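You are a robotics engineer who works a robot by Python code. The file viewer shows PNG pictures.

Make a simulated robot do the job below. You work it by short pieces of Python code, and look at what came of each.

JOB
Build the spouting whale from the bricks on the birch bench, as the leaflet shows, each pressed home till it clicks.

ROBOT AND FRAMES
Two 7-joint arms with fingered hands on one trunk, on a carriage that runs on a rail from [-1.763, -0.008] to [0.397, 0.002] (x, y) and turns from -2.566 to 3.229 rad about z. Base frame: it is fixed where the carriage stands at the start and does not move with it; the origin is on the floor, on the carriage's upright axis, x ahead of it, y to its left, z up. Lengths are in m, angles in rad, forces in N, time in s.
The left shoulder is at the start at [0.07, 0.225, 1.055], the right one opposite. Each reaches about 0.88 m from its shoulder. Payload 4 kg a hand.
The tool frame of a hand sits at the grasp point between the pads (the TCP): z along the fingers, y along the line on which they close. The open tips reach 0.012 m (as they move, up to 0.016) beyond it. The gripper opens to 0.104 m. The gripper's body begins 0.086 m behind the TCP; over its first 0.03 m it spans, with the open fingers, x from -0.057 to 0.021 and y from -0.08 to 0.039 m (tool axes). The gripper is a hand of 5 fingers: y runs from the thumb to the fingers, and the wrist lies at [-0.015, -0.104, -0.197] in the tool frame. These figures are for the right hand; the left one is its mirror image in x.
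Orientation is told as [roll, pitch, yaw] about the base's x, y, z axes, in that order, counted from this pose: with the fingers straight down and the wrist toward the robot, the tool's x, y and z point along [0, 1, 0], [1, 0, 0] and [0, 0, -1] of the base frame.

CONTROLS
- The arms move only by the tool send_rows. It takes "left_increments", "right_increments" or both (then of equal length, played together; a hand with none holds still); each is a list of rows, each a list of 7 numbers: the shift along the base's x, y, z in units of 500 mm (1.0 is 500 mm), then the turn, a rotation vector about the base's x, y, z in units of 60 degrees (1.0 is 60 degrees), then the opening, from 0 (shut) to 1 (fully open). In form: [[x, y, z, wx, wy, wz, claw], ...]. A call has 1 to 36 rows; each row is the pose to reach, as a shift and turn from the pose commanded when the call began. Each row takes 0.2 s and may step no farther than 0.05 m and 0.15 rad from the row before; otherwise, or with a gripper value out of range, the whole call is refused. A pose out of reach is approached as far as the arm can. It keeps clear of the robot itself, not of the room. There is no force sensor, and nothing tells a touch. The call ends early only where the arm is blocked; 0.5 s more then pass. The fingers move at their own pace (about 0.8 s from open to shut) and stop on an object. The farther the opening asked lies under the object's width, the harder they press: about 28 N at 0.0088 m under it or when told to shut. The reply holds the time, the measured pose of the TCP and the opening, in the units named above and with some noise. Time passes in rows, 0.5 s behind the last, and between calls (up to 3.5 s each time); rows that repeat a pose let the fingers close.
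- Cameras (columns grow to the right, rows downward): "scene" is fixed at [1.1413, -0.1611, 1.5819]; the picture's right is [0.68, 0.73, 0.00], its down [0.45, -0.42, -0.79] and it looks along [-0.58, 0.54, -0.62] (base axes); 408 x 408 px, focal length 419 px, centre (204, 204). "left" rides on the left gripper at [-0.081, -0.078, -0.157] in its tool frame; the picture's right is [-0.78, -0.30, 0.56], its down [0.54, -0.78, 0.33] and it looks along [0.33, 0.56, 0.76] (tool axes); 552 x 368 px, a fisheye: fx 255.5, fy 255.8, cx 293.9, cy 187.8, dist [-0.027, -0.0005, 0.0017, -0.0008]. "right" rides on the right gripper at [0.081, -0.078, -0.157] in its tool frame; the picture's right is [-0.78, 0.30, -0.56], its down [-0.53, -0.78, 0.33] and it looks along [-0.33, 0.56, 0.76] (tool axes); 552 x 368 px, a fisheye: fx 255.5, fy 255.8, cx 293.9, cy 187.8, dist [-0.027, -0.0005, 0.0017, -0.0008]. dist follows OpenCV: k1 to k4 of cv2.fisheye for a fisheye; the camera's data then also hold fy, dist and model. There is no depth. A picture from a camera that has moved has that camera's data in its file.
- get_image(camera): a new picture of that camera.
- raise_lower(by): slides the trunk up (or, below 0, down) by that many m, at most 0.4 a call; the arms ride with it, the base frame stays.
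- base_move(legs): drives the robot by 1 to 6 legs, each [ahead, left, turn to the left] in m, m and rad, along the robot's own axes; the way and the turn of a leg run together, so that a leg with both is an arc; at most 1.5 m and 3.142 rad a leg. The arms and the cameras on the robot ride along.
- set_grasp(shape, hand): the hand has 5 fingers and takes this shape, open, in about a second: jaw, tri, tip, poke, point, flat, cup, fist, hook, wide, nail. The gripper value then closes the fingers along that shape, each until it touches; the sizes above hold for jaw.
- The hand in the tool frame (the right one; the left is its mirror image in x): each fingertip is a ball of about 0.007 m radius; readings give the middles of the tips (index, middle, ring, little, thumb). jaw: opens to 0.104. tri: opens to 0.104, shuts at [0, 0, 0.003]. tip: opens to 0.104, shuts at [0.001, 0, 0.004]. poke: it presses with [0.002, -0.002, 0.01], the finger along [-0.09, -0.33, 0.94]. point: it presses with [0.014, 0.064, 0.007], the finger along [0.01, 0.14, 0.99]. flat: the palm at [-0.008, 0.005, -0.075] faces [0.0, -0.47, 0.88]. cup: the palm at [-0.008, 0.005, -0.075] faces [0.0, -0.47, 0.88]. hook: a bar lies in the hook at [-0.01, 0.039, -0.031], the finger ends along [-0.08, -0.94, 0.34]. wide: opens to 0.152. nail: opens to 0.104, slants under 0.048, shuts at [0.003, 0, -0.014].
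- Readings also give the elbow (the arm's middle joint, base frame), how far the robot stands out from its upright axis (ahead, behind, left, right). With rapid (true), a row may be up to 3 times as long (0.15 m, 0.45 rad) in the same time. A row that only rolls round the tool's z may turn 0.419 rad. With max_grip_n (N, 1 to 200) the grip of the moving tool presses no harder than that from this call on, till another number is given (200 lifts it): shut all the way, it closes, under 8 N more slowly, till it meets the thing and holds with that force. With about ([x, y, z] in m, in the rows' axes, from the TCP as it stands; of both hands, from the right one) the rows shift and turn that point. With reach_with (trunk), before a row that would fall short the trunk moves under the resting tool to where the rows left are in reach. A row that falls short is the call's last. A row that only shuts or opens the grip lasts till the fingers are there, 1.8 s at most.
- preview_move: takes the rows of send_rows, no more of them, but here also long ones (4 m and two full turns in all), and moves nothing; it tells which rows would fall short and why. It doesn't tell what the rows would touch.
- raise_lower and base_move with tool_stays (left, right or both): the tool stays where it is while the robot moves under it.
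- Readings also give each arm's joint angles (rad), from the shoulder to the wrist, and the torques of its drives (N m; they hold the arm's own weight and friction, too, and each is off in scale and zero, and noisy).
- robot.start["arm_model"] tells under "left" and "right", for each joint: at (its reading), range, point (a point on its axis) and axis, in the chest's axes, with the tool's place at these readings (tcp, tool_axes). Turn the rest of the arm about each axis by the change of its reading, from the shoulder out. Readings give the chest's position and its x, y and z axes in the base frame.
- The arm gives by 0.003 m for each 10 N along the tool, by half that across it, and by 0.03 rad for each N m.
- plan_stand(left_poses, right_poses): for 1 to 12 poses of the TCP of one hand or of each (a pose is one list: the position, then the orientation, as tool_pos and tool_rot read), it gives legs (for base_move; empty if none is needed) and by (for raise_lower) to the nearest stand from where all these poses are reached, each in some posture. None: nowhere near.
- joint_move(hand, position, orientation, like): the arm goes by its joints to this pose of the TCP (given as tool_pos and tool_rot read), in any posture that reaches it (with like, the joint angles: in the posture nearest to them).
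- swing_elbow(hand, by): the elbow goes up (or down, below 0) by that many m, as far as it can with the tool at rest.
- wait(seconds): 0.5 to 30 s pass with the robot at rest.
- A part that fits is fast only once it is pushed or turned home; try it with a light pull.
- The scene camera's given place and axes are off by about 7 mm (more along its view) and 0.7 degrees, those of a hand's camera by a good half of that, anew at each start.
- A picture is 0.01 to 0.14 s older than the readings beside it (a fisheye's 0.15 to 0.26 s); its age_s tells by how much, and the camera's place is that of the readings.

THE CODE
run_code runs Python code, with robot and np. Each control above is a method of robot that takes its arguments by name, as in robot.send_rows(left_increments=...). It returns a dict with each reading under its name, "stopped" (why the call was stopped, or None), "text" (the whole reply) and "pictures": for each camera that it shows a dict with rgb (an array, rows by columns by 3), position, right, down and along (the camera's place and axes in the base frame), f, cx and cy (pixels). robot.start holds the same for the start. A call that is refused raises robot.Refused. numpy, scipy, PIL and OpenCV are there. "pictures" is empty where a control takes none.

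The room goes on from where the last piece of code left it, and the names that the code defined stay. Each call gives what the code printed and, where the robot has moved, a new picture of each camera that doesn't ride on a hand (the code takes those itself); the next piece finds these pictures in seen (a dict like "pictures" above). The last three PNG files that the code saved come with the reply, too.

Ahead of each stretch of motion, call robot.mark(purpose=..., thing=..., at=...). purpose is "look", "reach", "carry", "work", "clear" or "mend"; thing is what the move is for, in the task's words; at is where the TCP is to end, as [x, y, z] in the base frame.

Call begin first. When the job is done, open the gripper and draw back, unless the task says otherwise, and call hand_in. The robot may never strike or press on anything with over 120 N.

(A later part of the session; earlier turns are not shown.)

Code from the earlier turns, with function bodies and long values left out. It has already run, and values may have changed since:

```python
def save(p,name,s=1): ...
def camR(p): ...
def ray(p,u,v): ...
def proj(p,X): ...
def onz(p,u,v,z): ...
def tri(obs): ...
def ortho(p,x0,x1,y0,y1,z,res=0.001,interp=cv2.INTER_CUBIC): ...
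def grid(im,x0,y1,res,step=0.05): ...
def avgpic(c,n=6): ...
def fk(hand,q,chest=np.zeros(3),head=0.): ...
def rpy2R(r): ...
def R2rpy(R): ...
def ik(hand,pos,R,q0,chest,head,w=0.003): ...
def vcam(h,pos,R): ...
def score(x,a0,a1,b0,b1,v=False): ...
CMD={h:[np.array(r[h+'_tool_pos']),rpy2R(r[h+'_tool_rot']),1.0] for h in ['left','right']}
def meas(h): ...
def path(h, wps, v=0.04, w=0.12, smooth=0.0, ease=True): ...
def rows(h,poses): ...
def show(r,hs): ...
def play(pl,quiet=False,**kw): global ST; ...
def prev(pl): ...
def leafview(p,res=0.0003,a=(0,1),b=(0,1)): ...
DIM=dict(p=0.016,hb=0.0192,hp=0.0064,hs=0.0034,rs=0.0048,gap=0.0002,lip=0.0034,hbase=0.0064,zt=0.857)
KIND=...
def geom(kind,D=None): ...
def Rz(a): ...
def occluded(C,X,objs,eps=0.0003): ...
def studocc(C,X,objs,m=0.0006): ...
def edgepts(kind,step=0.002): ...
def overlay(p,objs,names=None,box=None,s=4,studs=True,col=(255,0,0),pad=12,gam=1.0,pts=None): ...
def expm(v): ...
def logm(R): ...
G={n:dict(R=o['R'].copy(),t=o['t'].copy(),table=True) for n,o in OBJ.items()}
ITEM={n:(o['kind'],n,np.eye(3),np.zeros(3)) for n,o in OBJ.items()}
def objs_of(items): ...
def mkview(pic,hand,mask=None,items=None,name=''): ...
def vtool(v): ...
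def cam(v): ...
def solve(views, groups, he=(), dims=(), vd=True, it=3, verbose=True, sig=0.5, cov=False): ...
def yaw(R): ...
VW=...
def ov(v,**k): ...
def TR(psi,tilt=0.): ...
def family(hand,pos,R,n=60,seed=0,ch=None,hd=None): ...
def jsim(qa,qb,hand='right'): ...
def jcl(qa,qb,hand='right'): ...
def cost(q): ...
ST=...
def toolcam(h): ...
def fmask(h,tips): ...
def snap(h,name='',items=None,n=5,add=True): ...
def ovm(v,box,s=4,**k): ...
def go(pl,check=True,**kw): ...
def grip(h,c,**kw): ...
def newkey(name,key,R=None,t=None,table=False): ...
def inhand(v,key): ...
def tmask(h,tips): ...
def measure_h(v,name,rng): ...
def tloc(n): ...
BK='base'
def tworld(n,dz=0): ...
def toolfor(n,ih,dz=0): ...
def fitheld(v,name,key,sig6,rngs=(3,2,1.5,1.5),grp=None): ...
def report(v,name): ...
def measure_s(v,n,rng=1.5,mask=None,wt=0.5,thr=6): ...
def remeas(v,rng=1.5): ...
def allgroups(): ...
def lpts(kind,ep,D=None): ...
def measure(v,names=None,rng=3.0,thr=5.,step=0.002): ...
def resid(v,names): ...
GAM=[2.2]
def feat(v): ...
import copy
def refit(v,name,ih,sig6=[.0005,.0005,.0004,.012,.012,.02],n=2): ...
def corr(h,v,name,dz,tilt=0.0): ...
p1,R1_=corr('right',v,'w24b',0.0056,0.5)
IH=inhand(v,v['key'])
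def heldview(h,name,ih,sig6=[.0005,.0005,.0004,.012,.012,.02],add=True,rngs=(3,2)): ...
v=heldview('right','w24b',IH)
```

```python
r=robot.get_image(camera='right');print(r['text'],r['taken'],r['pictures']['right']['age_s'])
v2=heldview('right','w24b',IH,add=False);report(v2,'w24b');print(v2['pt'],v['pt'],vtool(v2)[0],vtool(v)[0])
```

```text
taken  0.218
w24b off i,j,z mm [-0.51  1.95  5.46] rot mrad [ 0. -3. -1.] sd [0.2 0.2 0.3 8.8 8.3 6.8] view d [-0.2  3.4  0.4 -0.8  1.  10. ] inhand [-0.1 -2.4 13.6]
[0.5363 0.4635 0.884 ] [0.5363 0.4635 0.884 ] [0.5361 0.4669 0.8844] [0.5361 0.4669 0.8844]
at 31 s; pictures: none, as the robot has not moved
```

```python
def basecheck(v,md=[.01,.01,1e-6,1e-5,1e-5,.1]):
    sv={k:copy.deepcopy(G[k]) for k in (BK,v.get('key',BK))}; d=v['d'].copy()
    G[BK].pop('t0',None);G[BK].pop('R0',None)
    gs={BK:md}
    if 'key' in v: gs[v['key']]='full'
    s=solve([v],gs,verbose=False,it=4)
    print(v['name'],'base shift',np.round((G[BK]['t']-sv[BK]['t'])*1000,2),np.round(logm(G[BK]['R']@sv[BK]['R'].T)*1000,1),'sd',np.round(s[BK]*1000,2),'d',np.round(v['d']*1000,1))
    G.update(sv);v['d']=d
basecheck(VW[-2]);basecheck(VW[-1])
for u in VW[-2:]: print(u['dif']*1000, (vtool(u)[0]-u['cmd'][0])*1000, logm(vtool(u)[1]@u['cmd'][1].T)*1000)
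save(ovm(v,[110,110,370,330],s=5,mp=True),'a.png')
```

```text
r30.4 base shift [-0.02  0.02 -0.  ] [ 0.  -0.   0.1] sd [0.08 0.07 0.   0.01 0.01 0.78] d [ 0.2  0.9  1.5 -5.8 -5.4 10.1]
r31.0 base shift [-0.04 -0.01 -0.  ] [ 0.  -0.  -0.2] sd [0.08 0.08 0.   0.01 0.01 0.78] d [-0.2  3.4  0.4 -0.8  0.9  9.9]
[-0.8221  1.3792 -0.0992 -2.3189  1.7571  1.7612] [0.8003 2.272  2.0678] [-3.487  -0.3522  8.0626]
[-1.3326  1.2081 -0.4628  1.1308 -0.1598  0.1223] [0.574  4.2101 1.9821] [0.3614 2.7748 7.4498]
at 31 s; pictures: a.png
```

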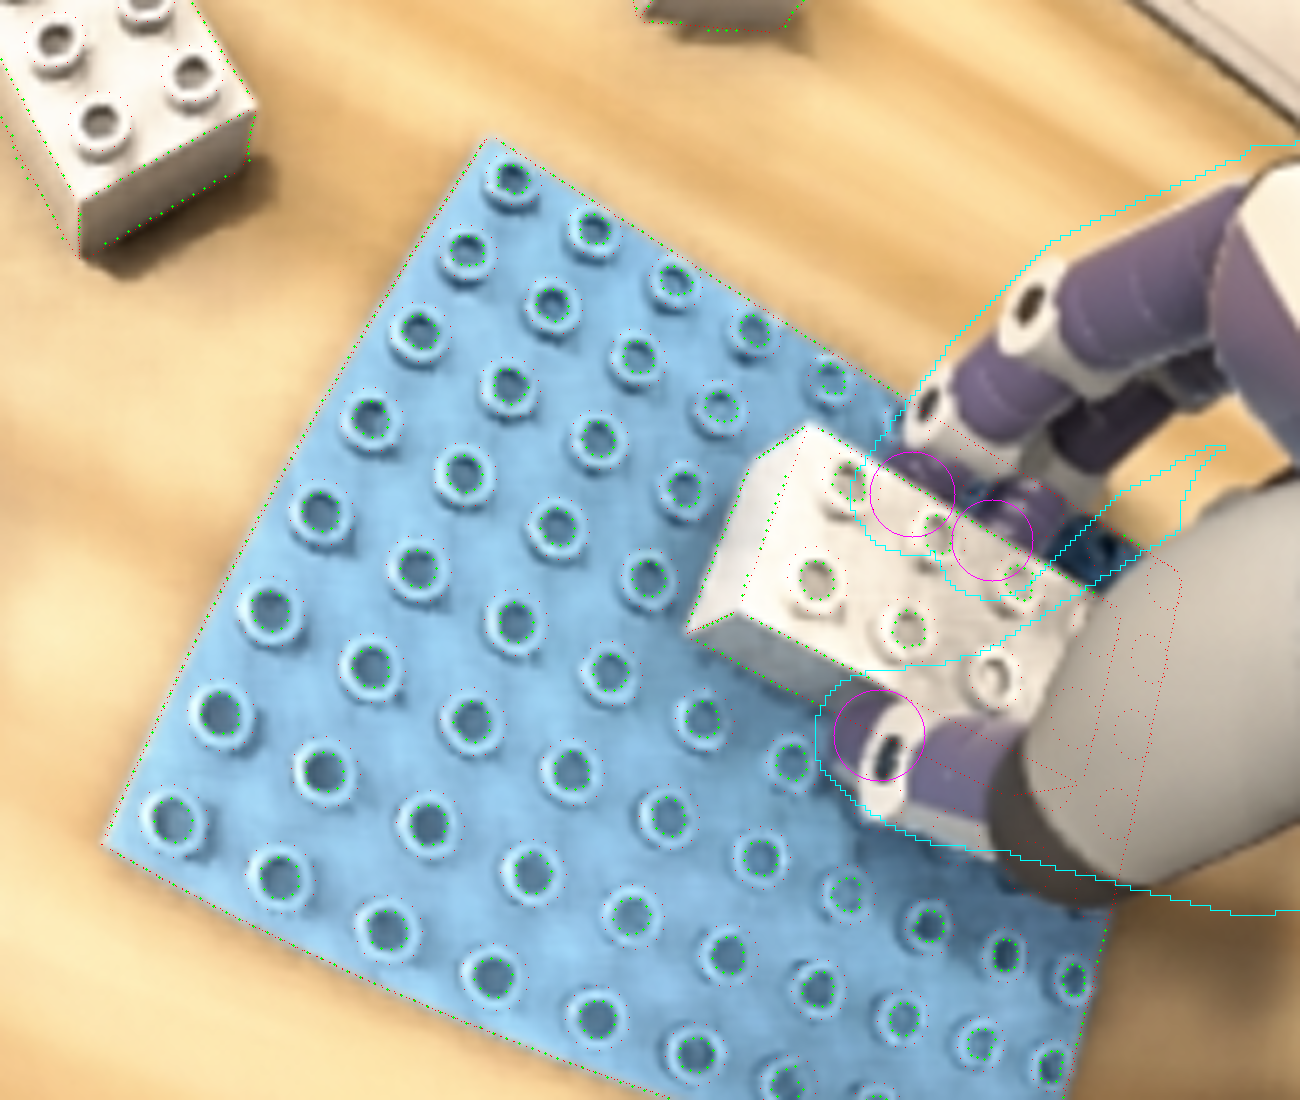

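```python
p1,R1_=corr('right',v,'w24b',0.0056)
play({'right':[(p1,R1_,0)]*2})
v=heldview('right','w24b',IH);report(v,'w24b');print(ST['right_joint torques'],(vtool(v)[0]-v['cmd'][0])*1000, logm(vtool(v)[1]@v['cmd'][1].T)*1000)
```

```text
right t 31.4 pos [0.5352 0.461  0.8835] err mm [-0.6  0.3  1. ] rot err mrad [ 1.  2. -3.] w 0.0203 q [ 0.67  0.79 -1.34  2.08  0.18 -1.44  1.54] elb [0.83 0.25 1.12]
w24b off i,j,z mm [-0.8  -1.15  3.75] rot mrad [ 1. -3. -9.] sd [0.2 0.2 0.3 8.9 8.3 6.9] view d [ 0.2  2.6 -0.8  0.5  0.5  1.8] inhand [-0.1 -2.4 13.6]
[10.08, 5.76, 4.36, 4.17, -0.65, -0.22, 0.04] [-0.3643  3.1782  0.1407] [ 1.4058  2.4015 -1.0145]
at 31 s; pictures: scene
```

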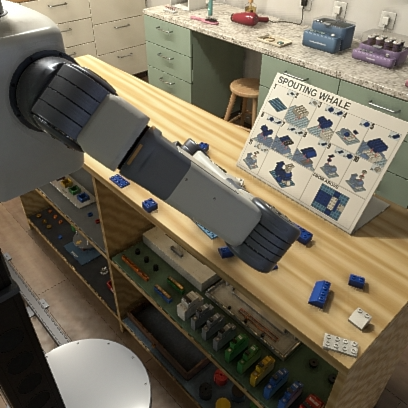

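```python
robot.mark(purpose="work",thing="white 2x4 brick",at=list(CMD['right'][0]-[0,0,0.003]))
c=CMD['right']; p0=c[0]+G[BK]['R']@np.array([0.0003,0.0006,0]);R1_=c[1]
play({'right':[(p0-[0,0,d],R1_,0) for d in (0.003,0.006,0.009,0.009)]})
v=heldview('right','w24b',IH,sig6=[.001,.001,.002,.02,.02,.02]);report(v,'w24b');print(ST['right_fingertips'],ST['right_joint torques'],(vtool(v)[0]-v['cmd'][0])*1000, logm(vtool(v)[1]@v['cmd'][1].T)*1000);basecheck(v)
save(ovm(v,[190,170,350,310],s=7),'a.png')
```

```text
right t 32.4 pos [0.5357 0.462  0.882 ] err mm [-0.5  0.8  8.5] rot err mrad [ 3.  6. -1.] w 0.0201 q [ 0.67  0.79 -1.33  2.07  0.18 -1.42  1.53] elb [0.83 0.25 1.12]
w24b off i,j,z mm [-1.47 -2.69  2.63] rot mrad [  5.  -1. -27.] sd [ 0.4  0.5  0.8 12.  10.5  7.6] view d [-0.6  0.3 -0.6  2.5 -0.4  0.3] inhand [-0.  -2.3 13.6]
[[0.0086, 0.0175, 0.004], [-0.009, 0.0176, 0.0029], [-0.0244, -0.0042, -0.0656], [-0.0367, -0.0051, -0.0711], [0.0012, -0.0218, 0.0032]] [6.22, 5.94, 0.98, 0.1, 0.5, -0.05, -0.1] [-1.4593  1.0153  7.9909] [ 5.393   5.9262 -0.3436]
r32.4 base shift [-0.04  0.03 -0.  ] [ 0.  -0.   0.2] sd [0.08 0.08 0.   0.01 0.01 0.79] d [-0.6  0.3 -0.6  2.7 -0.6  0.4]
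at 32 s; pictures: scene, a.png
```

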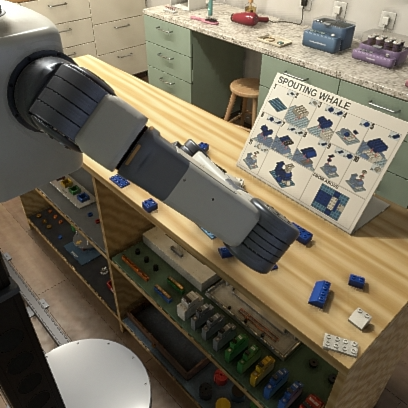

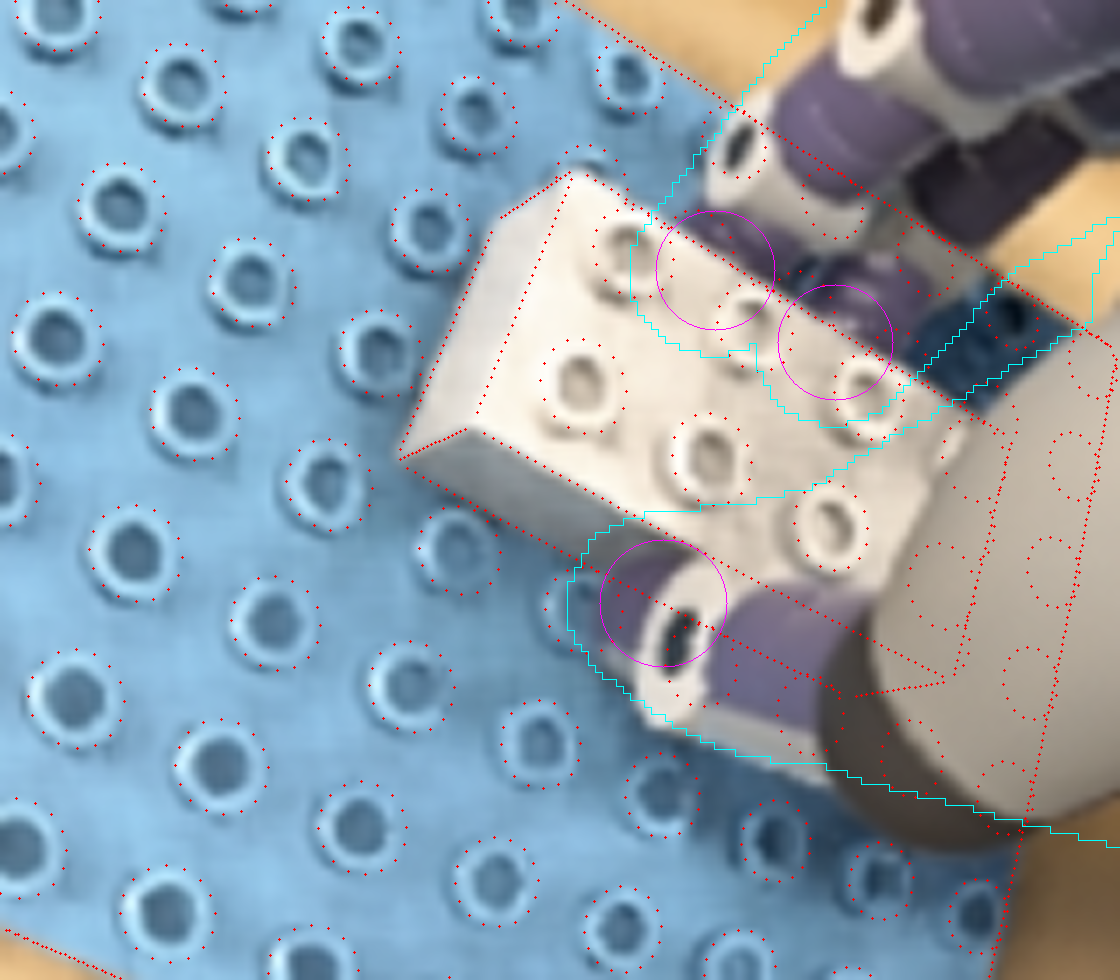

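```python
def seatov(v,name,s=7,box=None,dz=0,names=None,**k):
    objs=objs_of(v['items']); Rw,tw=tworld(name,dz); objs[name]=dict(kind=objs[name]['kind'],R=Rw,t=tw)
    return overlay(cam(v),objs,names=names or [name],box=box,s=s,**k)
bx=[235,185,325,275]
save(np.vstack([np.hstack([seatov(u,'w24b',box=bx,names=['w24b','base']),ov(u,box=bx,s=7,names=['w24b','base'],col=(0,160,0))]) for u in VW[-2:]]),'a.png')
```

```text
at 32 s; pictures: a.png
```

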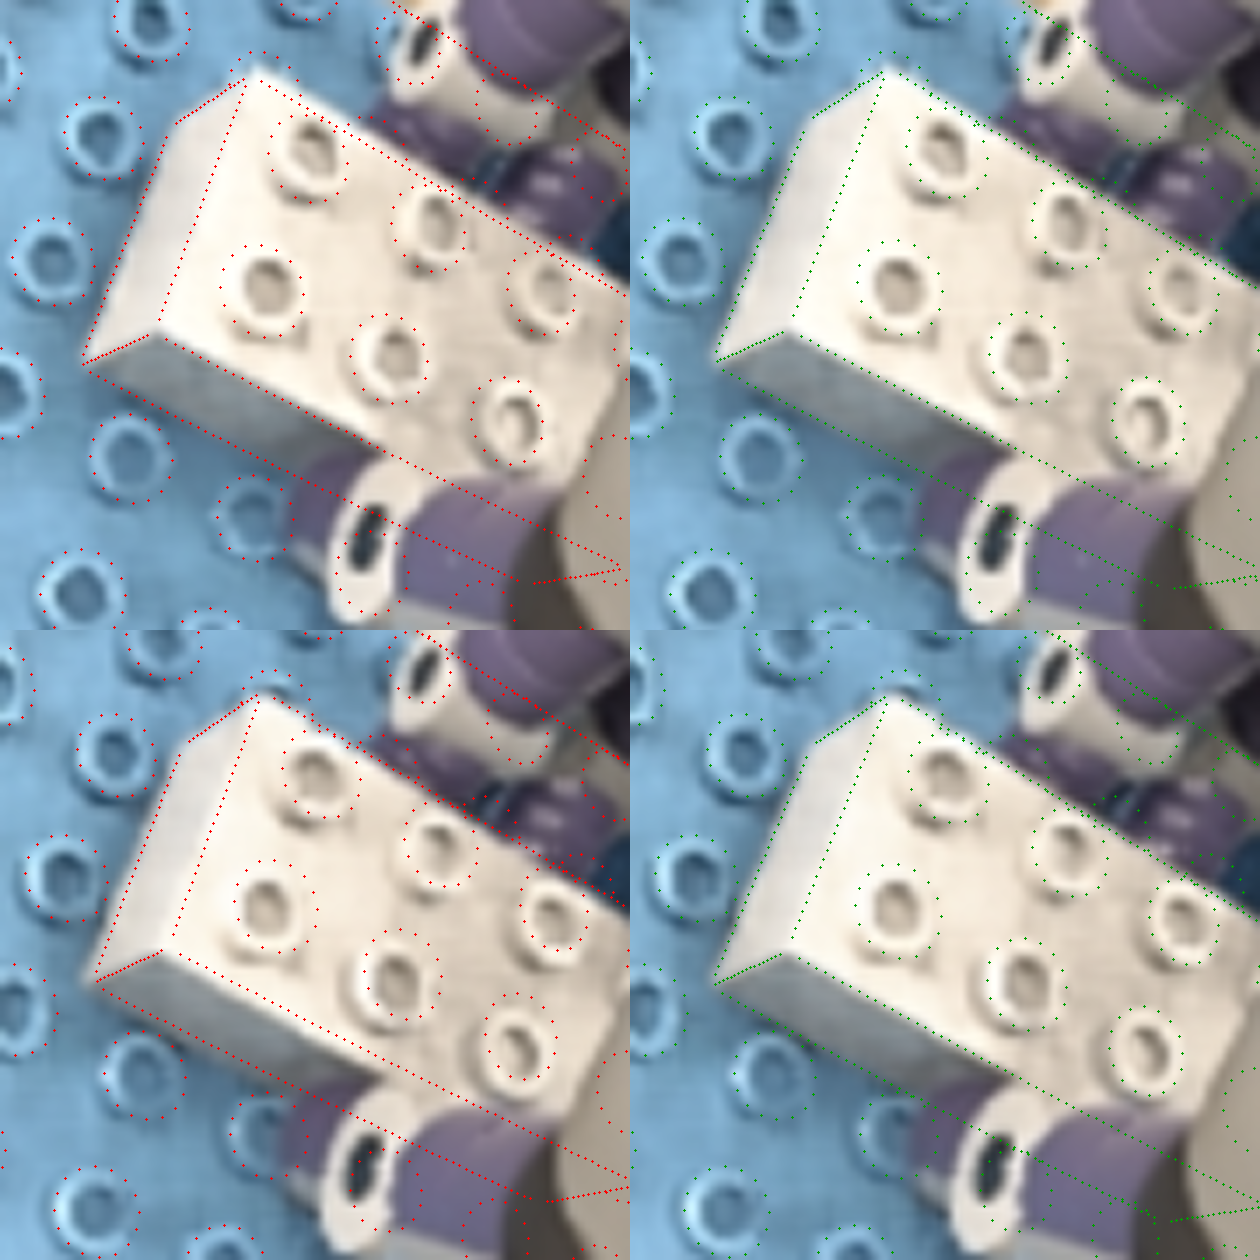

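```python
robot.mark(purpose="mend",thing="white 2x4 brick",at=list(p0))
p1=p0+G[BK]['R']@np.array([0.0005,0.0010,0.000]);R2_=Rz(0.012)@R1_
play({'right':[(p0-[0,0,0.002],R1_,0),(p1,R2_,0),(p1,R2_,0),(p1,R2_,0)]})
def dbg(v):
    h=v['hand'];print('   torques',ST[h+'_joint torques'],'vis-cmd',np.round((vtool(v)[0]-v['cmd'][0])*1000,1), np.round(logm(vtool(v)[1]@v['cmd'][1].T)*1000))
v=heldview('right','w24b',IH);report(v,'w24b');dbg(v)
```

```text
right t 33.3 pos [0.5388 0.4617 0.8829] err mm [ 2.  -0.4  0.4] rot err mrad [-1.  1. -2.] w 0.0201 q [ 0.67  0.8  -1.33  2.08  0.18 -1.42  1.52] elb [0.84 0.25 1.12]
w24b off i,j,z mm [ 0.41 -1.96  3.12] rot mrad [ -1.  -4. -13.] sd [0.2 0.2 0.3 8.8 8.3 6.8] view d [-1.3  0.7 -0.9 -0.5 -0.3 -2.2] inhand [ 0.1 -2.5 13.7]
   torques [11.11, 6.11, 5.07, 4.08, -0.56, -0.08, -0.03] vis-cmd [-0.1  0.8 -0.4] [-2.  1. -3.]
at 33 s; pictures: scene
```

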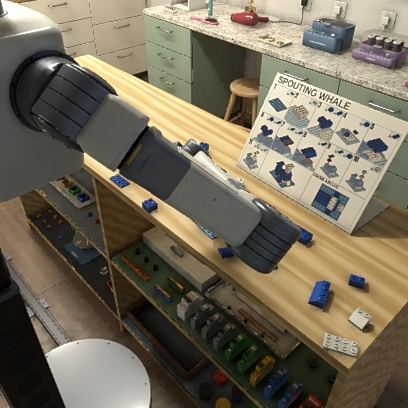

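```python
for u in VW:
    if u['name'] in('r30.4','r31.0','r31.4'): u['sig']=(0.005,0.015)
def rest(s=0.5):
    global ST
    ST=robot.wait(seconds=s)
p1,R2_=corr('right',v,'w24b',0.0045)
play({'right':[(p1,R2_,0)]});rest();show(ST,['right'])
v=heldview('right','w24b',IH);report(v,'w24b');dbg(v)
```

```text
right t 34.0 pos [0.5367 0.4653 0.8844] err mm [0.  1.2 0.5] rot err mrad [-2.  0. -6.] w 0.0201 q [ 0.67  0.8  -1.33  2.07  0.19 -1.41  1.51] elb [0.83 0.25 1.13]
right t 34.5 pos [0.5384 0.4657 0.8842] err mm [1.7 1.6 0.3] rot err mrad [-2.  0. -6.] w 0.0201 q [ 0.68  0.8  -1.33  2.07  0.19 -1.41  1.51] elb [0.83 0.25 1.13]
w24b off i,j,z mm [0.09 0.68 4.16] rot mrad [-2. -2.  2.] sd [0.2 0.2 0.3 8.8 8.3 6.8] view d [-1.1  0.8 -0.6  0.9  1.5  2.5] inhand [ 0.  -2.4 13.7]
   torques [10.8, 6.0, 4.76, 4.16, -0.69, -0.16, 0.05] vis-cmd [ 0.1  1.5 -0.8] [-2.  3. -3.]
at 34 s; pictures: scene
```

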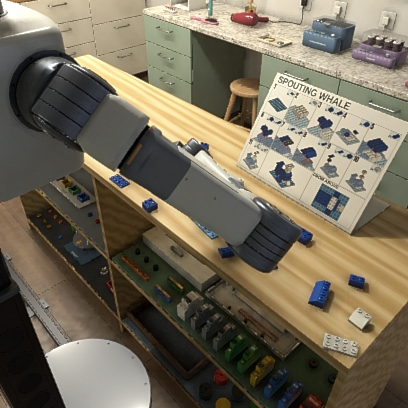

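```python
robot.mark(purpose="work",thing="white 2x4 brick",at=list(CMD['right'][0]-[0,0,0.004]))
p1,R2_=corr('right',v,'w24b',0.0)
play({'right':[(p1+[0,0,d],R2_,0) for d in (0.003,0.001,-0.002,-0.005,-0.007)]},quiet=True);rest();show(ST,['right'])
v=heldview('right','w24b',IH,sig6=[.0006,.0006,.001,.02,.02,.02]);report(v,'w24b');dbg(v);print(ST['right_fingertips'])
save(np.hstack([seatov(v,'w24b',box=bx,names=['w24b','base']),ov(v,box=bx,s=7,names=['w24b','base'],col=(0,160,0))]),'a.png')
```

```text
right t 36.3 pos [0.5366 0.4648 0.883 ] err mm [ 0.1  1.3 10.2] rot err mrad [ 3.  5. -4.] w 0.0203 q [ 0.67  0.79 -1.33  2.06  0.18 -1.4   1.51] elb [0.83 0.25 1.12]
w24b off i,j,z mm [-1.28 -0.61  2.71] rot mrad [ 7.  1. 11.] sd [ 0.3  0.4  0.6 11.2 10.3  7.3] view d [-1.2 -0.6 -1.1  0.2  1.3  0.4] inhand [-0.6 -2.5 13.3]
   torques [6.01, 4.54, 0.8, 0.35, 0.53, 0.38, -0.04] vis-cmd [-1.9  1.2  8.6] [ 3.  6. -2.]
[[0.0086, 0.0175, 0.004], [-0.009, 0.0176, 0.0029], [-0.0244, -0.0042, -0.0656], [-0.0367, -0.0051, -0.0711], [-0.0002, -0.0233, 0.0029]]
at 36 s; pictures: scene, a.png
```

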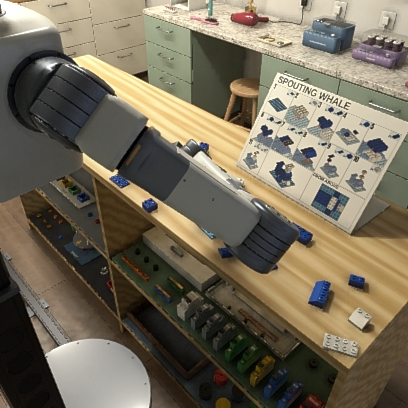

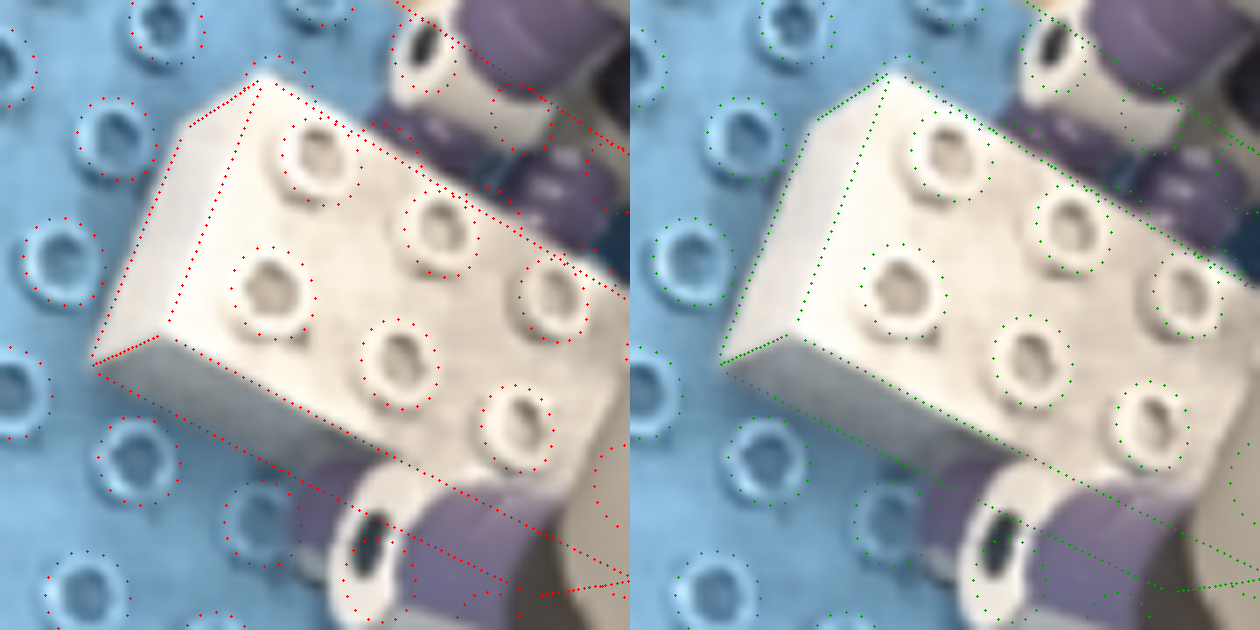

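```python
robot.mark(purpose="mend",thing="white 2x4 brick",at=list(p1+[0,0,0.005]))
play({'right':[(p1+[0,0,-0.002],R2_,0),(p1+[0,0,0.0028],R2_,0),(p1+[0,0,0.0028],R2_,0.39)]},quiet=True)
play({'right':[(p1+[0,0,0.0028],R2_,0.40),(p1+[0,0,0.006],R2_,0.40)]},quiet=True);rest();show(ST,['right'])
ih=(IH[0]+[0,0.001,0.005],IH[1])
v=heldview('right','w24b',ih,sig6=[.003,.003,.003,.05,.05,.05]);report(v,'w24b');dbg(v);print(ST['right_fingertips'])
save(np.hstack([seatov(v,'w24b',box=bx,names=['w24b','base']),ov(v,box=bx,s=7,names=['w24b','base'],col=(0,160,0))]),'a.png')
```

```text
right t 39.2 pos [0.5353 0.4631 0.8859] err mm [-1.2 -0.4  0.1] rot err mrad [-1.  3. -3.] w 0.0433 q [ 0.67  0.8  -1.32  2.08  0.19 -1.42  1.5 ] elb [0.83 0.25 1.12]
w24b off i,j,z mm [-1.04 -0.4   2.68] rot mrad [12. -9. 13.] sd [ 0.5  0.7  1.1 16.  13.   8.8] view d [-0.3  1.1 -0.6  0.4  0.   0.7] inhand [-0.6 -2.4 17.2]
   torques [10.77, 5.67, 4.88, 3.87, -0.67, -0.09, 0.04] vis-cmd [-1.6  1.3 -0.6] [-2.  2. -2.]
[[0.0088, 0.0272, 0.004], [-0.0092, 0.0277, 0.003], [-0.0255, -0.007, -0.0552], [-0.0362, -0.0079, -0.0619], [0.0002, -0.0286, 0.0029]]
at 39 s; pictures: scene, a.png
```

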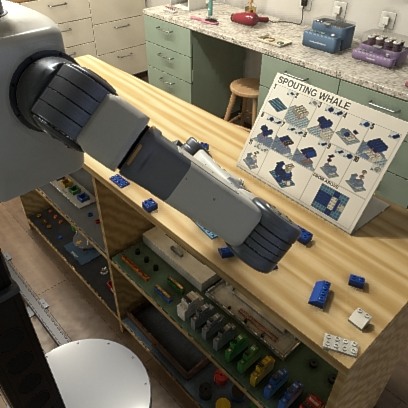

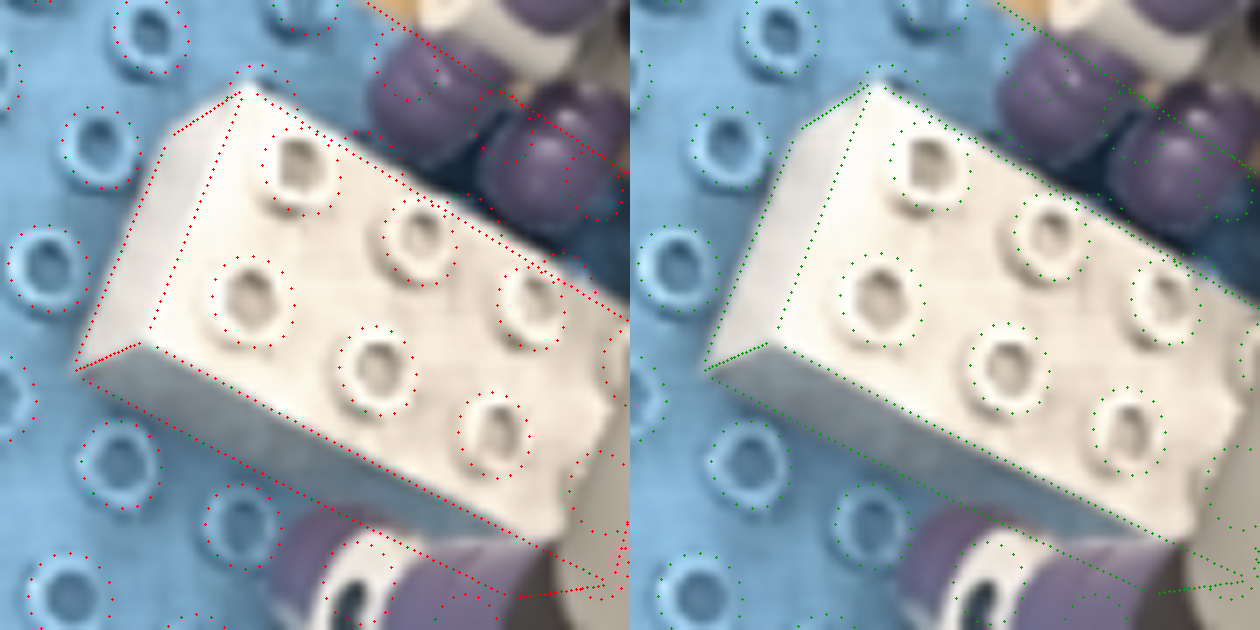

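```python
grip('right',0.0,quiet=True)
ih=inhand(v,v['key'])
p1,R2_=corr('right',v,'w24b',0.0036)
play({'right':[(p1,R2_,0)]},quiet=True);rest();show(ST,['right'])
ih=(ih[0],IH[1])
v=heldview('right','w24b',ih,sig6=[.001,.001,.0006,.015,.015,.03]);report(v,'w24b');dbg(v);print(ST['right_fingertips'])
```

```text
right t 41.7 pos [0.5357 0.4624 0.8866] err mm [-1.9 -1.3 -0.1] rot err mrad [-3.  3.  1.] w 0.0213 q [ 0.67  0.8  -1.32  2.08  0.19 -1.43  1.51] elb [0.83 0.25 1.12]
w24b off i,j,z mm [-0.54 -0.51  3.59] rot mrad [ -0. -18.  24.] sd [ 0.3  0.3  0.5 10.5  9.9  7.4] view d [-0.2  1.3 -0.1  0.6  0.4  0.6] inhand [-0.2 -2.  17.2]
   torques [11.11, 5.13, 4.89, 4.11, -0.68, -0.13, 0.04] vis-cmd [-2.   0.4 -0.6] [-2.  3.  3.]
[[0.0098, 0.0181, 0.004], [-0.0079, 0.0189, 0.0023], [-0.0249, -0.0051, -0.0653], [-0.0363, -0.0063, -0.0695], [-0.0001, -0.0221, 0.003]]
at 42 s; pictures: scene
```

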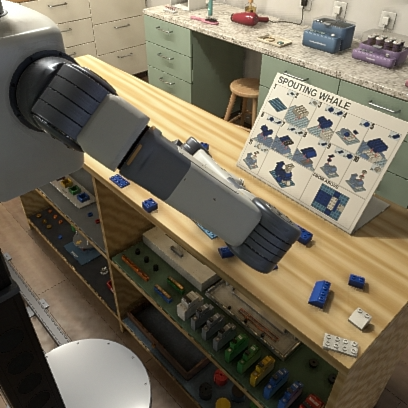

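```python
IH=inhand(v,v['key'])
p1,R2_=corr('right',v,'w24b',0.0036,0.5)
play({'right':[(p1,R2_,0)]},quiet=True);rest()
v=heldview('right','w24b',IH);e,a=report(v,'w24b');dbg(v)
robot.mark(purpose="work",thing="white 2x4 brick",at=list(p1-[0,0,0.0036]))
if np.hypot(*e[:2])<0.9 and abs(a[2])<15:
    p1,R2_=corr('right',v,'w24b',0.0)
    play({'right':[(p1+[0,0,d],R2_,0) for d in (0.001,-0.002,-0.005,-0.008)]},quiet=True);rest();show(ST,['right'])
    v=heldview('right','w24b',IH,sig6=[.0006,.0006,.001,.02,.02,.02]);report(v,'w24b');dbg(v);print(ST['right_fingertips'])
    save(np.hstack([seatov(v,'w24b',box=bx,names=['w24b','base']),ov(v,box=bx,s=7,names=['w24b','base'],col=(0,160,0))]),'a.png')
```

```text
w24b off i,j,z mm [0.22 0.69 3.69] rot mrad [  5. -16. -13.] sd [0.2 0.2 0.3 8.9 8.8 7. ] view d [-0.9  0.7 -0.1  1.3  0.9  2.5] inhand [-0.5 -1.9 17.2]
   torques [11.07, 4.93, 4.93, 4.04, -0.7, -0.12, 0.04] vis-cmd [-2.   0.9 -0.5] [3. 0. 4.]
right t 44.2 pos [0.5368 0.4634 0.8842] err mm [-1.3 -0.1  9.2] rot err mrad [10.  2. -2.] w 0.022 q [ 0.65  0.79 -1.31  2.07  0.17 -1.42  1.53] elb [0.83 0.25 1.12]
w24b off i,j,z mm [0.74 1.12 1.  ] rot mrad [10. -5.  1.] sd [ 0.3  0.4  0.6 11.2 10.6  7.5] view d [-0.1  1.4 -0.8 -0.   1.1  6.2] inhand [-0.9 -1.8 16.3]
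   torques [5.62, 4.67, 0.65, 1.38, 0.96, 0.17, -0.01] vis-cmd [-1.5  1.8  7.6] [11.  3.  4.]
[[0.0081, 0.0181, 0.0043], [-0.0084, 0.0191, 0.0032], [-0.0259, -0.0057, -0.0656], [-0.0368, -0.005, -0.0715], [-0.0011, -0.0222, 0.0024]]
at 44 s; pictures: scene, a.png
```

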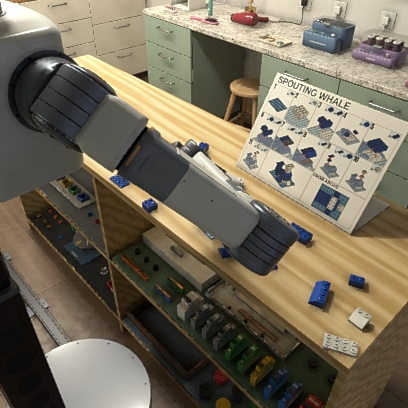

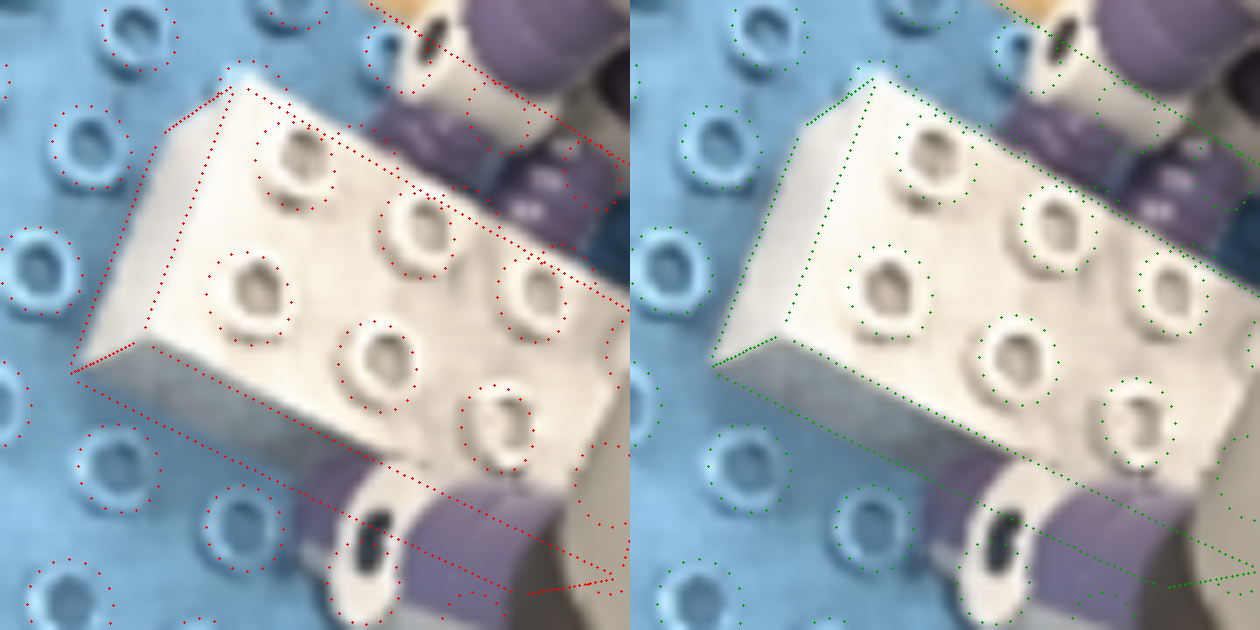

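```python
basecheck(v)
refit(v,'w24b',IH,sig6=[.005,.005,.005,.03,.03,.05])
play({'right':[(p1+[0,0,d],R2_,0) for d in (-0.011,-0.014)]},quiet=True);rest();show(ST,['right'])
v=heldview('right','w24b',inhand(v,v['key']),sig6=[.005,.005,.005,.03,.03,.05]);report(v,'w24b');dbg(v);print(ST['right_fingertips']);basecheck(v)
save(np.hstack([seatov(v,'w24b',box=bx,names=['w24b','base']),ov(v,box=bx,s=7,names=['w24b','base'],col=(0,160,0))]),'a.png')
```

```text
r44.2 base shift [-0.43 -0.62 -0.  ] [ 0.  -0.  -3.7] sd [0.08 0.08 0.   0.01 0.01 0.79] d [-0.4  0.8 -0.8  1.2 -0.1  2.4]
w24b off i,j,z mm [0.72 0.79 1.59] rot mrad [  8. -15.  -6.] sd [ 0.3  0.5  0.8 10.4  9.1  6.6] view d [-0.1  1.5 -0.8  0.1  1.   6.4] inhand [-0.9 -2.1 15.7]
right t 45.4 pos [0.5376 0.4644 0.8814] err mm [-0.5  0.9 12.4] rot err mrad [14.  1. -5.] w 0.0233 q [ 0.66  0.8  -1.34  2.06  0.16 -1.41  1.55] elb [0.84 0.25 1.12]
w24b off i,j,z mm [0.5  0.67 0.14] rot mrad [  5. -35.   1.] sd [ 0.8  1.   1.5 18.5 15.   9.9] view d [-0.6  0.9 -0.5 -1.5  2.8  6.6] inhand [-0.6 -2.8 15.3]
   torques [2.61, 5.45, -1.39, -0.05, 1.7, 0.03, -0.18] vis-cmd [-1.3  2.2 11.8] [12.  5.  2.]
[[0.0106, 0.0173, 0.0041], [-0.0076, 0.0176, 0.0029], [-0.0259, -0.0057, -0.0656], [-0.0368, -0.005, -0.0715], [-0.0014, -0.0222, 0.0016]]
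r45.4 base shift [-0.48 -0.6  -0.  ] [ 0.  -0.  -3.6] sd [0.08 0.08 0.   0.01 0.01 0.8 ] d [-1.   0.2 -0.5 -0.1  1.5  2.7]
at 45 s; pictures: scene, a.png
```

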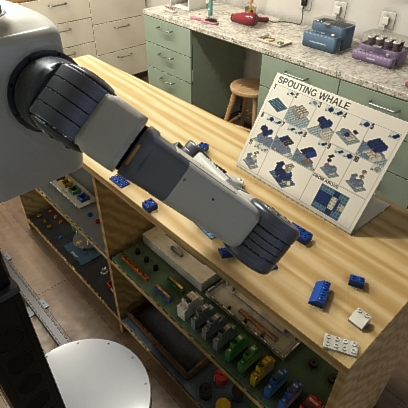

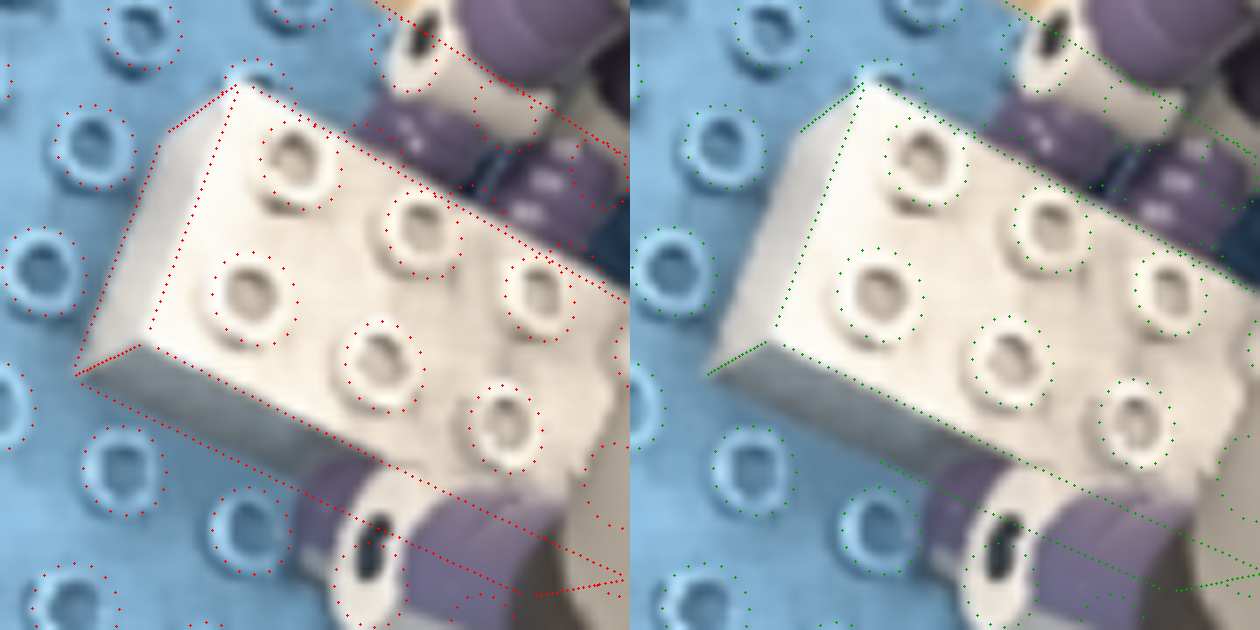

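```python
PLACED=[]
def newbase():
    global BK
    k='base_%.1f'%ST['time_s']
    if k==BK: return
    G[k]=dict(R=G[BK]['R'].copy(),t=G[BK]['t'].copy(),table=True,R0=G[BK]['R'].copy(),t0=G[BK]['t'].copy()); BK=k
    ITEM['base']=('base',k,np.eye(3),np.zeros(3))
    for n in PLACED: ITEM[n]=(ITEM[n][0],k,*tloc(n))
BSIG=[.003,.003,1e-6,1e-5,1e-5,.03]
def heldview(h,name,ih,sig6=[.0005,.0005,.0004,.012,.012,.02],add=True,rngs=(3,2),bsig=BSIG):
    newbase()
    key='%s_%.1f'%(name,ST['time_s']); newkey(name,key); v=snap(h,add=add); v['sig']=(0.0012,0.003); v['key']=key; v['bk']=BK; v['held']=name
    def setp():
        pt,Rt=vtool(v); G[key].update(R0=Rt@ih[1],t0=pt+Rt@ih[0])
    setp(); G[key].update(R=G[key]['R0'].copy(),t=G[key]['t0'].copy())
    for rng in rngs:
        measure(v,[n for n in v['items'] if n!=name],rng=rng); solve([v],{},sig=max(0.5,rng/2),verbose=False)
    setp(); G[key].update(R=G[key]['R0'].copy(),t=G[key]['t0'].copy())
    for rng in rngs+(1.5,1.5):
        setp(); remeas(v,rng); v['sd']=solve([v],{key:sig6,BK:bsig},sig=max(0.5,rng/2),verbose=False)[key]
    d=G[BK]['t']-G[BK]['t0']
    if np.linalg.norm(d)>0.0004: print('   base moved',np.round(d*1000,1),np.round(logm(G[BK]['R']@G[BK]['R0'].T)*1000))
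    return v
def depth(v,name):
    key=v['key']; sv=copy.deepcopy(G[key])
    for i in range(3):
        Rw,tw=tworld(name); G[key].update(R0=Rw,t0=tw); remeas(v); s=solve([v],{key:[.0001,.0001,.005,.05,.05,.003]},verbose=False)[key]
    g=G[key]; Vb=geom(v['items'][name][0])[0]; Vb=Vb[Vb[:,2]==0]; z=(Vb@g['R'].T+g['t']-tw)[:,2]*1000; loc=(Vb@tloc(name)[0].T)[:,:2]*1000
    print('   depth: centre %.2f'%((g['t']-tw)[2]*1000),'corners',{(int(round(a)),int(round(b))):round(float(c),1) for (a,b),c in zip(loc,z)},'sd',np.round(s[2:5]*1000,1))
    G[key]=sv; return z
v=heldview('right','w24b',inhand(v,v['key']),sig6=[.005,.005,.005,.03,.03,.05]);report(v,'w24b');depth(v,'w24b')
play({'right':[(p1+[0,0,d],R2_,0) for d in (-0.016,-0.018)]},quiet=True);rest();show(ST,['right'])
v=heldview('right','w24b',inhand(v,v['key']),sig6=[.005,.005,.005,.03,.03,.05]);report(v,'w24b');dbg(v);print(ST['right_fingertips']);depth(v,'w24b')
save(np.hstack([seatov(v,'w24b',box=bx,names=['w24b','base']),ov(v,box=bx,s=7,names=['w24b','base'],col=(0,160,0))]),'a.png')
```

```text
base moved [-0.5 -0.6 -0. ] [ 0. -0. -4.]
w24b off i,j,z mm [0.69 0.63 0.26] rot mrad [  4. -42.  -1.] sd [ 0.8  1.   1.5 18.2 14.4  9.5] view d [-1.   0.2 -0.5  0.   1.3  2.6] inhand [-0.7 -2.8 15.2]
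   depth: centre 1.18 corners {(-32, -16): 0.2, (-32, 16): 0.1, (32, -16): 2.3, (32, 16): 2.2} sd [0.3 7.5 6.1]
right t 46.4 pos [0.5373 0.4654 0.8819] err mm [-0.8  1.9 16.9] rot err mrad [12.  6. -7.] w 0.024 q [ 0.66  0.79 -1.33  2.06  0.17 -1.4   1.54] elb [0.84 0.25 1.12]
w24b off i,j,z mm [0.51 0.34 0.81] rot mrad [  9. -43.  -4.] sd [ 0.8  0.9  1.4 18.  15.1 10. ] view d [-0.8  0.  -1.4  1.7 -0.   1.6] inhand [-0.7 -3.6 14.3]
   torques [0.57, 4.83, -3.29, -2.72, 2.02, 0.31, -0.19] vis-cmd [-1.8  2.1 15.5] [14.  5. -3.]
[[0.0103, 0.017, 0.0035], [-0.009, 0.0182, 0.0033], [-0.0259, -0.0057, -0.0656], [-0.0368, -0.005, -0.0715], [-0.0011, -0.0229, 0.0017]]
   depth: centre 1.35 corners {(-32, -16): 0.2, (-32, 16): 0.4, (32, -16): 2.3, (32, 16): 2.5} sd [0.3 7.5 6.5]
at 46 s; pictures: scene, a.png
```

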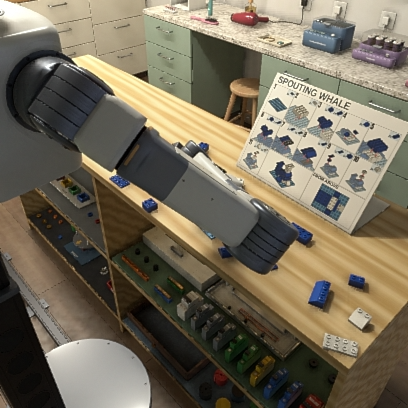

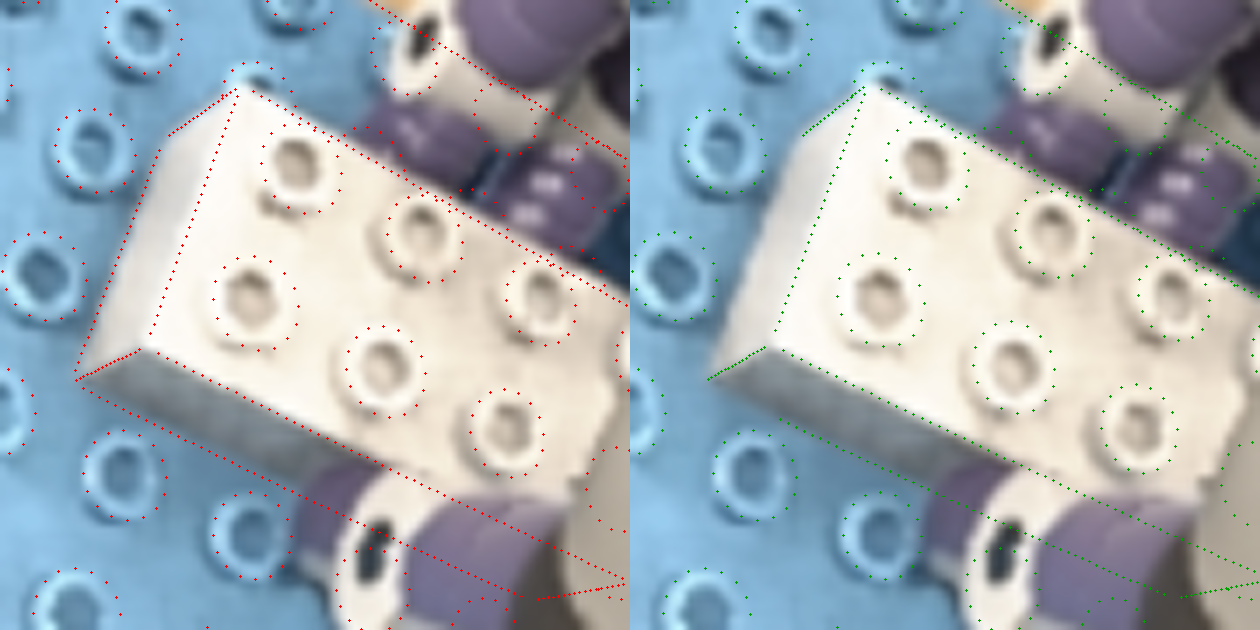

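```python
def topz(name): return tworld(name)[1][2]+DIM[KIND[ITEM[name][0]][2]]+DIM['hs']
def bpt(name,di=0,dj=0): return tworld(name)[1]+G[BK]['R']@np.array([di,dj,0])
def at(p,z): return np.array([p[0],p[1],z])
Rp=TR(yaw(G[BK]['R'])+np.pi/2); q=bpt('w24b',0.015,-0.002); zc=topz('w24b')+0.011; c=CMD['right']
robot.mark(purpose="work",thing="white 2x4 brick",at=list(at(q,zc)))
z0=meas('right')[0][2]
play({'right':[(at(c[0],z0-0.008),c[1],0),(at(c[0],z0),c[1],0),(at(c[0],z0),c[1],0.40),(at(c[0],z0+0.012),Rp,0.40),(at((c[0]+q)/2,zc+0.006),Rp,0.40),(at(q,zc+0.008),Rp,0.2),(at(q,zc+0.008),Rp,0.0)]})
print(ST['right_fingertips'],zc)
play({'right':[(at(q,zc+d),Rp,0) for d in (0.003,-0.002,-0.007,-0.011)]},quiet=True);rest();show(ST,['right']);print(ST['right_fingertips'],ST['right_joint torques'])
def placedview(h,name):
    Rw,tw=tworld(name); pm,Rm=meas(h)
    v=heldview(h,name,(Rm.T@(tw-pm),Rm.T@Rw),sig6=[.005,.005,.005,.03,.03,.05]); return v
def measure_h(v,name,rng):
    m=v['mask']; v['mask']=m if v.get('full') else tmask(v['hand'],v['tips']); measure(v,[name],rng=rng,step=0.0015); v['mask']=m
v=snap('right',add=False);save(overlay(cam(v),{'w':dict(kind='b24',R=tworld('w24b')[0],t=tworld('w24b')[1])},box=[220,170,340,290],s=7),'a.png')
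```

```text
right t 50.1 pos [0.5512 0.4582 0.908 ] err mm [1.1 0.4 0.1] rot err mrad [-3.  0. -4.] w 0.0 q [ 0.69  0.86 -1.3   2.15  0.24 -1.44  1.48] elb [0.85 0.25 1.14]
[[0.0089, 0.0027, 0.003], [-0.0091, 0.0032, 0.004], [-0.0245, -0.0077, -0.0552], [-0.0355, -0.0077, -0.0621], [0.0001, -0.0057, 0.0033]] 0.8998915653012025
right t 51.9 pos [0.551 0.461 0.901] err mm [ 0.9  3.2 12.1] rot err mrad [16.  3. -5.] w 0.0 q [ 0.67  0.86 -1.3   2.13  0.2  -1.41  1.49] elb [0.85 0.24 1.13]
[[0.0079, 0.0006, 0.0027], [-0.0095, 0.0, 0.0027], [-0.0244, -0.0048, -0.0651], [-0.0368, -0.0065, -0.0701], [0.0002, -0.001, 0.0013]] [2.34, 4.67, -1.8, 0.45, 2.0, 0.31, -0.07]
at 52 s; pictures: scene, a.png
```

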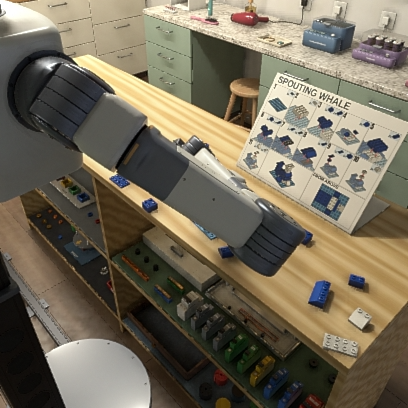

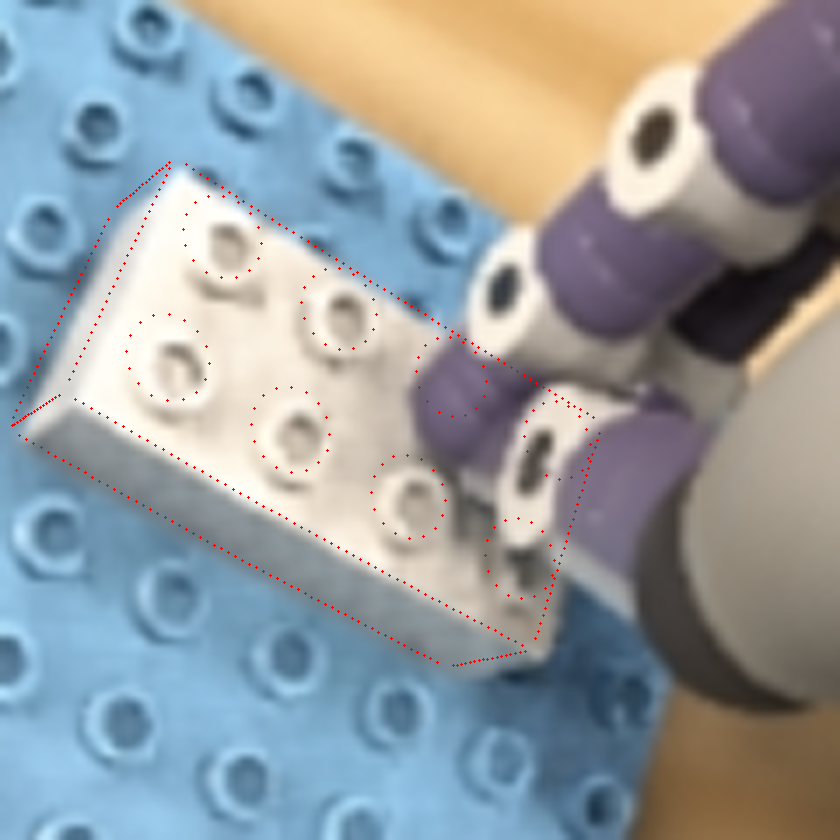

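```python
def placedview(h,name,add=True):
    global tmask
    Rw,tw=tworld(name); pm,Rm=meas(h)
    newbase(); key='%s_%.1f'%(name,ST['time_s']); newkey(name,key,Rw,tw); v=snap(h,add=add); v['sig']=(0.0012,0.003); v['key']=key; v['bk']=BK; v['held']=name; v['full']=True
    v['items'][name]=(ITEM[name][0],BK,*tloc(name))
    for rng in (4,3,2,1.5):
        remeas(v,rng); solve([v],{BK:BSIG},sig=max(0.5,rng/2),verbose=False)
    v['items'][name]=ITEM[name]; Rw,tw=tworld(name); G[key].update(R=Rw,t=tw,R0=Rw,t0=tw)
    for rng in (2,1.5):
        remeas(v,rng); v['sd']=solve([v],{key:[.003,.003,.003,.05,.05,.05],BK:BSIG},sig=max(0.5,rng/2),verbose=False)[key]
    d=G[BK]['t']-G[BK]['t0']
    if np.linalg.norm(d)>0.0004: print('   base moved',np.round(d*1000,1),np.round(logm(G[BK]['R']@G[BK]['R0'].T)*1000))
    report(v,name); v['z']=depth(v,name)
    return v
def remeas(v,rng=1.5):
    held=[n for n,it in v['items'].items() if it[1]==v.get('key')]
    measure(v,[n for n in v['items'] if n not in held],rng=rng)
    for n in held: measure_h(v,n,rng)
    ob=objs_of(v['items'])
    for n in v['items']:
        if n=='base' or (n[0]=='w' and np.linalg.norm(ob[n]['t']-v['pt'])<0.1): measure_s(v,n,min(rng,1.5),tmask(v['hand'],v['tips']) if (n in held and not v.get('full')) else None)
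v=placedview('right','w24b');dbg(v)
save(seatov(v,'w24b',box=[210,180,320,280],s=9,names=['w24b','base']),'a.png')
```

```text
base moved [ 0.4 -2.  -0. ] [ 0. -0.  5.]
w24b off i,j,z mm [ 0.43  0.53 -0.59] rot mrad [-22.  -9.  -3.] sd [ 0.6  0.6  1.  16.5 17.4  8.9] view d [-0.6 -0.1 -0.6  0.9  1.3  0.9] inhand [12.8 -3.4 35.4]
   depth: centre 0.19 corners {(-32, -16): 0.6, (-32, 16): -0.3, (32, -16): 0.7, (32, 16): -0.2} sd [0.3 6.8 7.5]
   torques [2.34, 4.67, -1.8, 0.45, 2.0, 0.31, -0.07] vis-cmd [-0.4  3.5 11.2] [17.  5. -4.]
at 52 s; pictures: a.png
```

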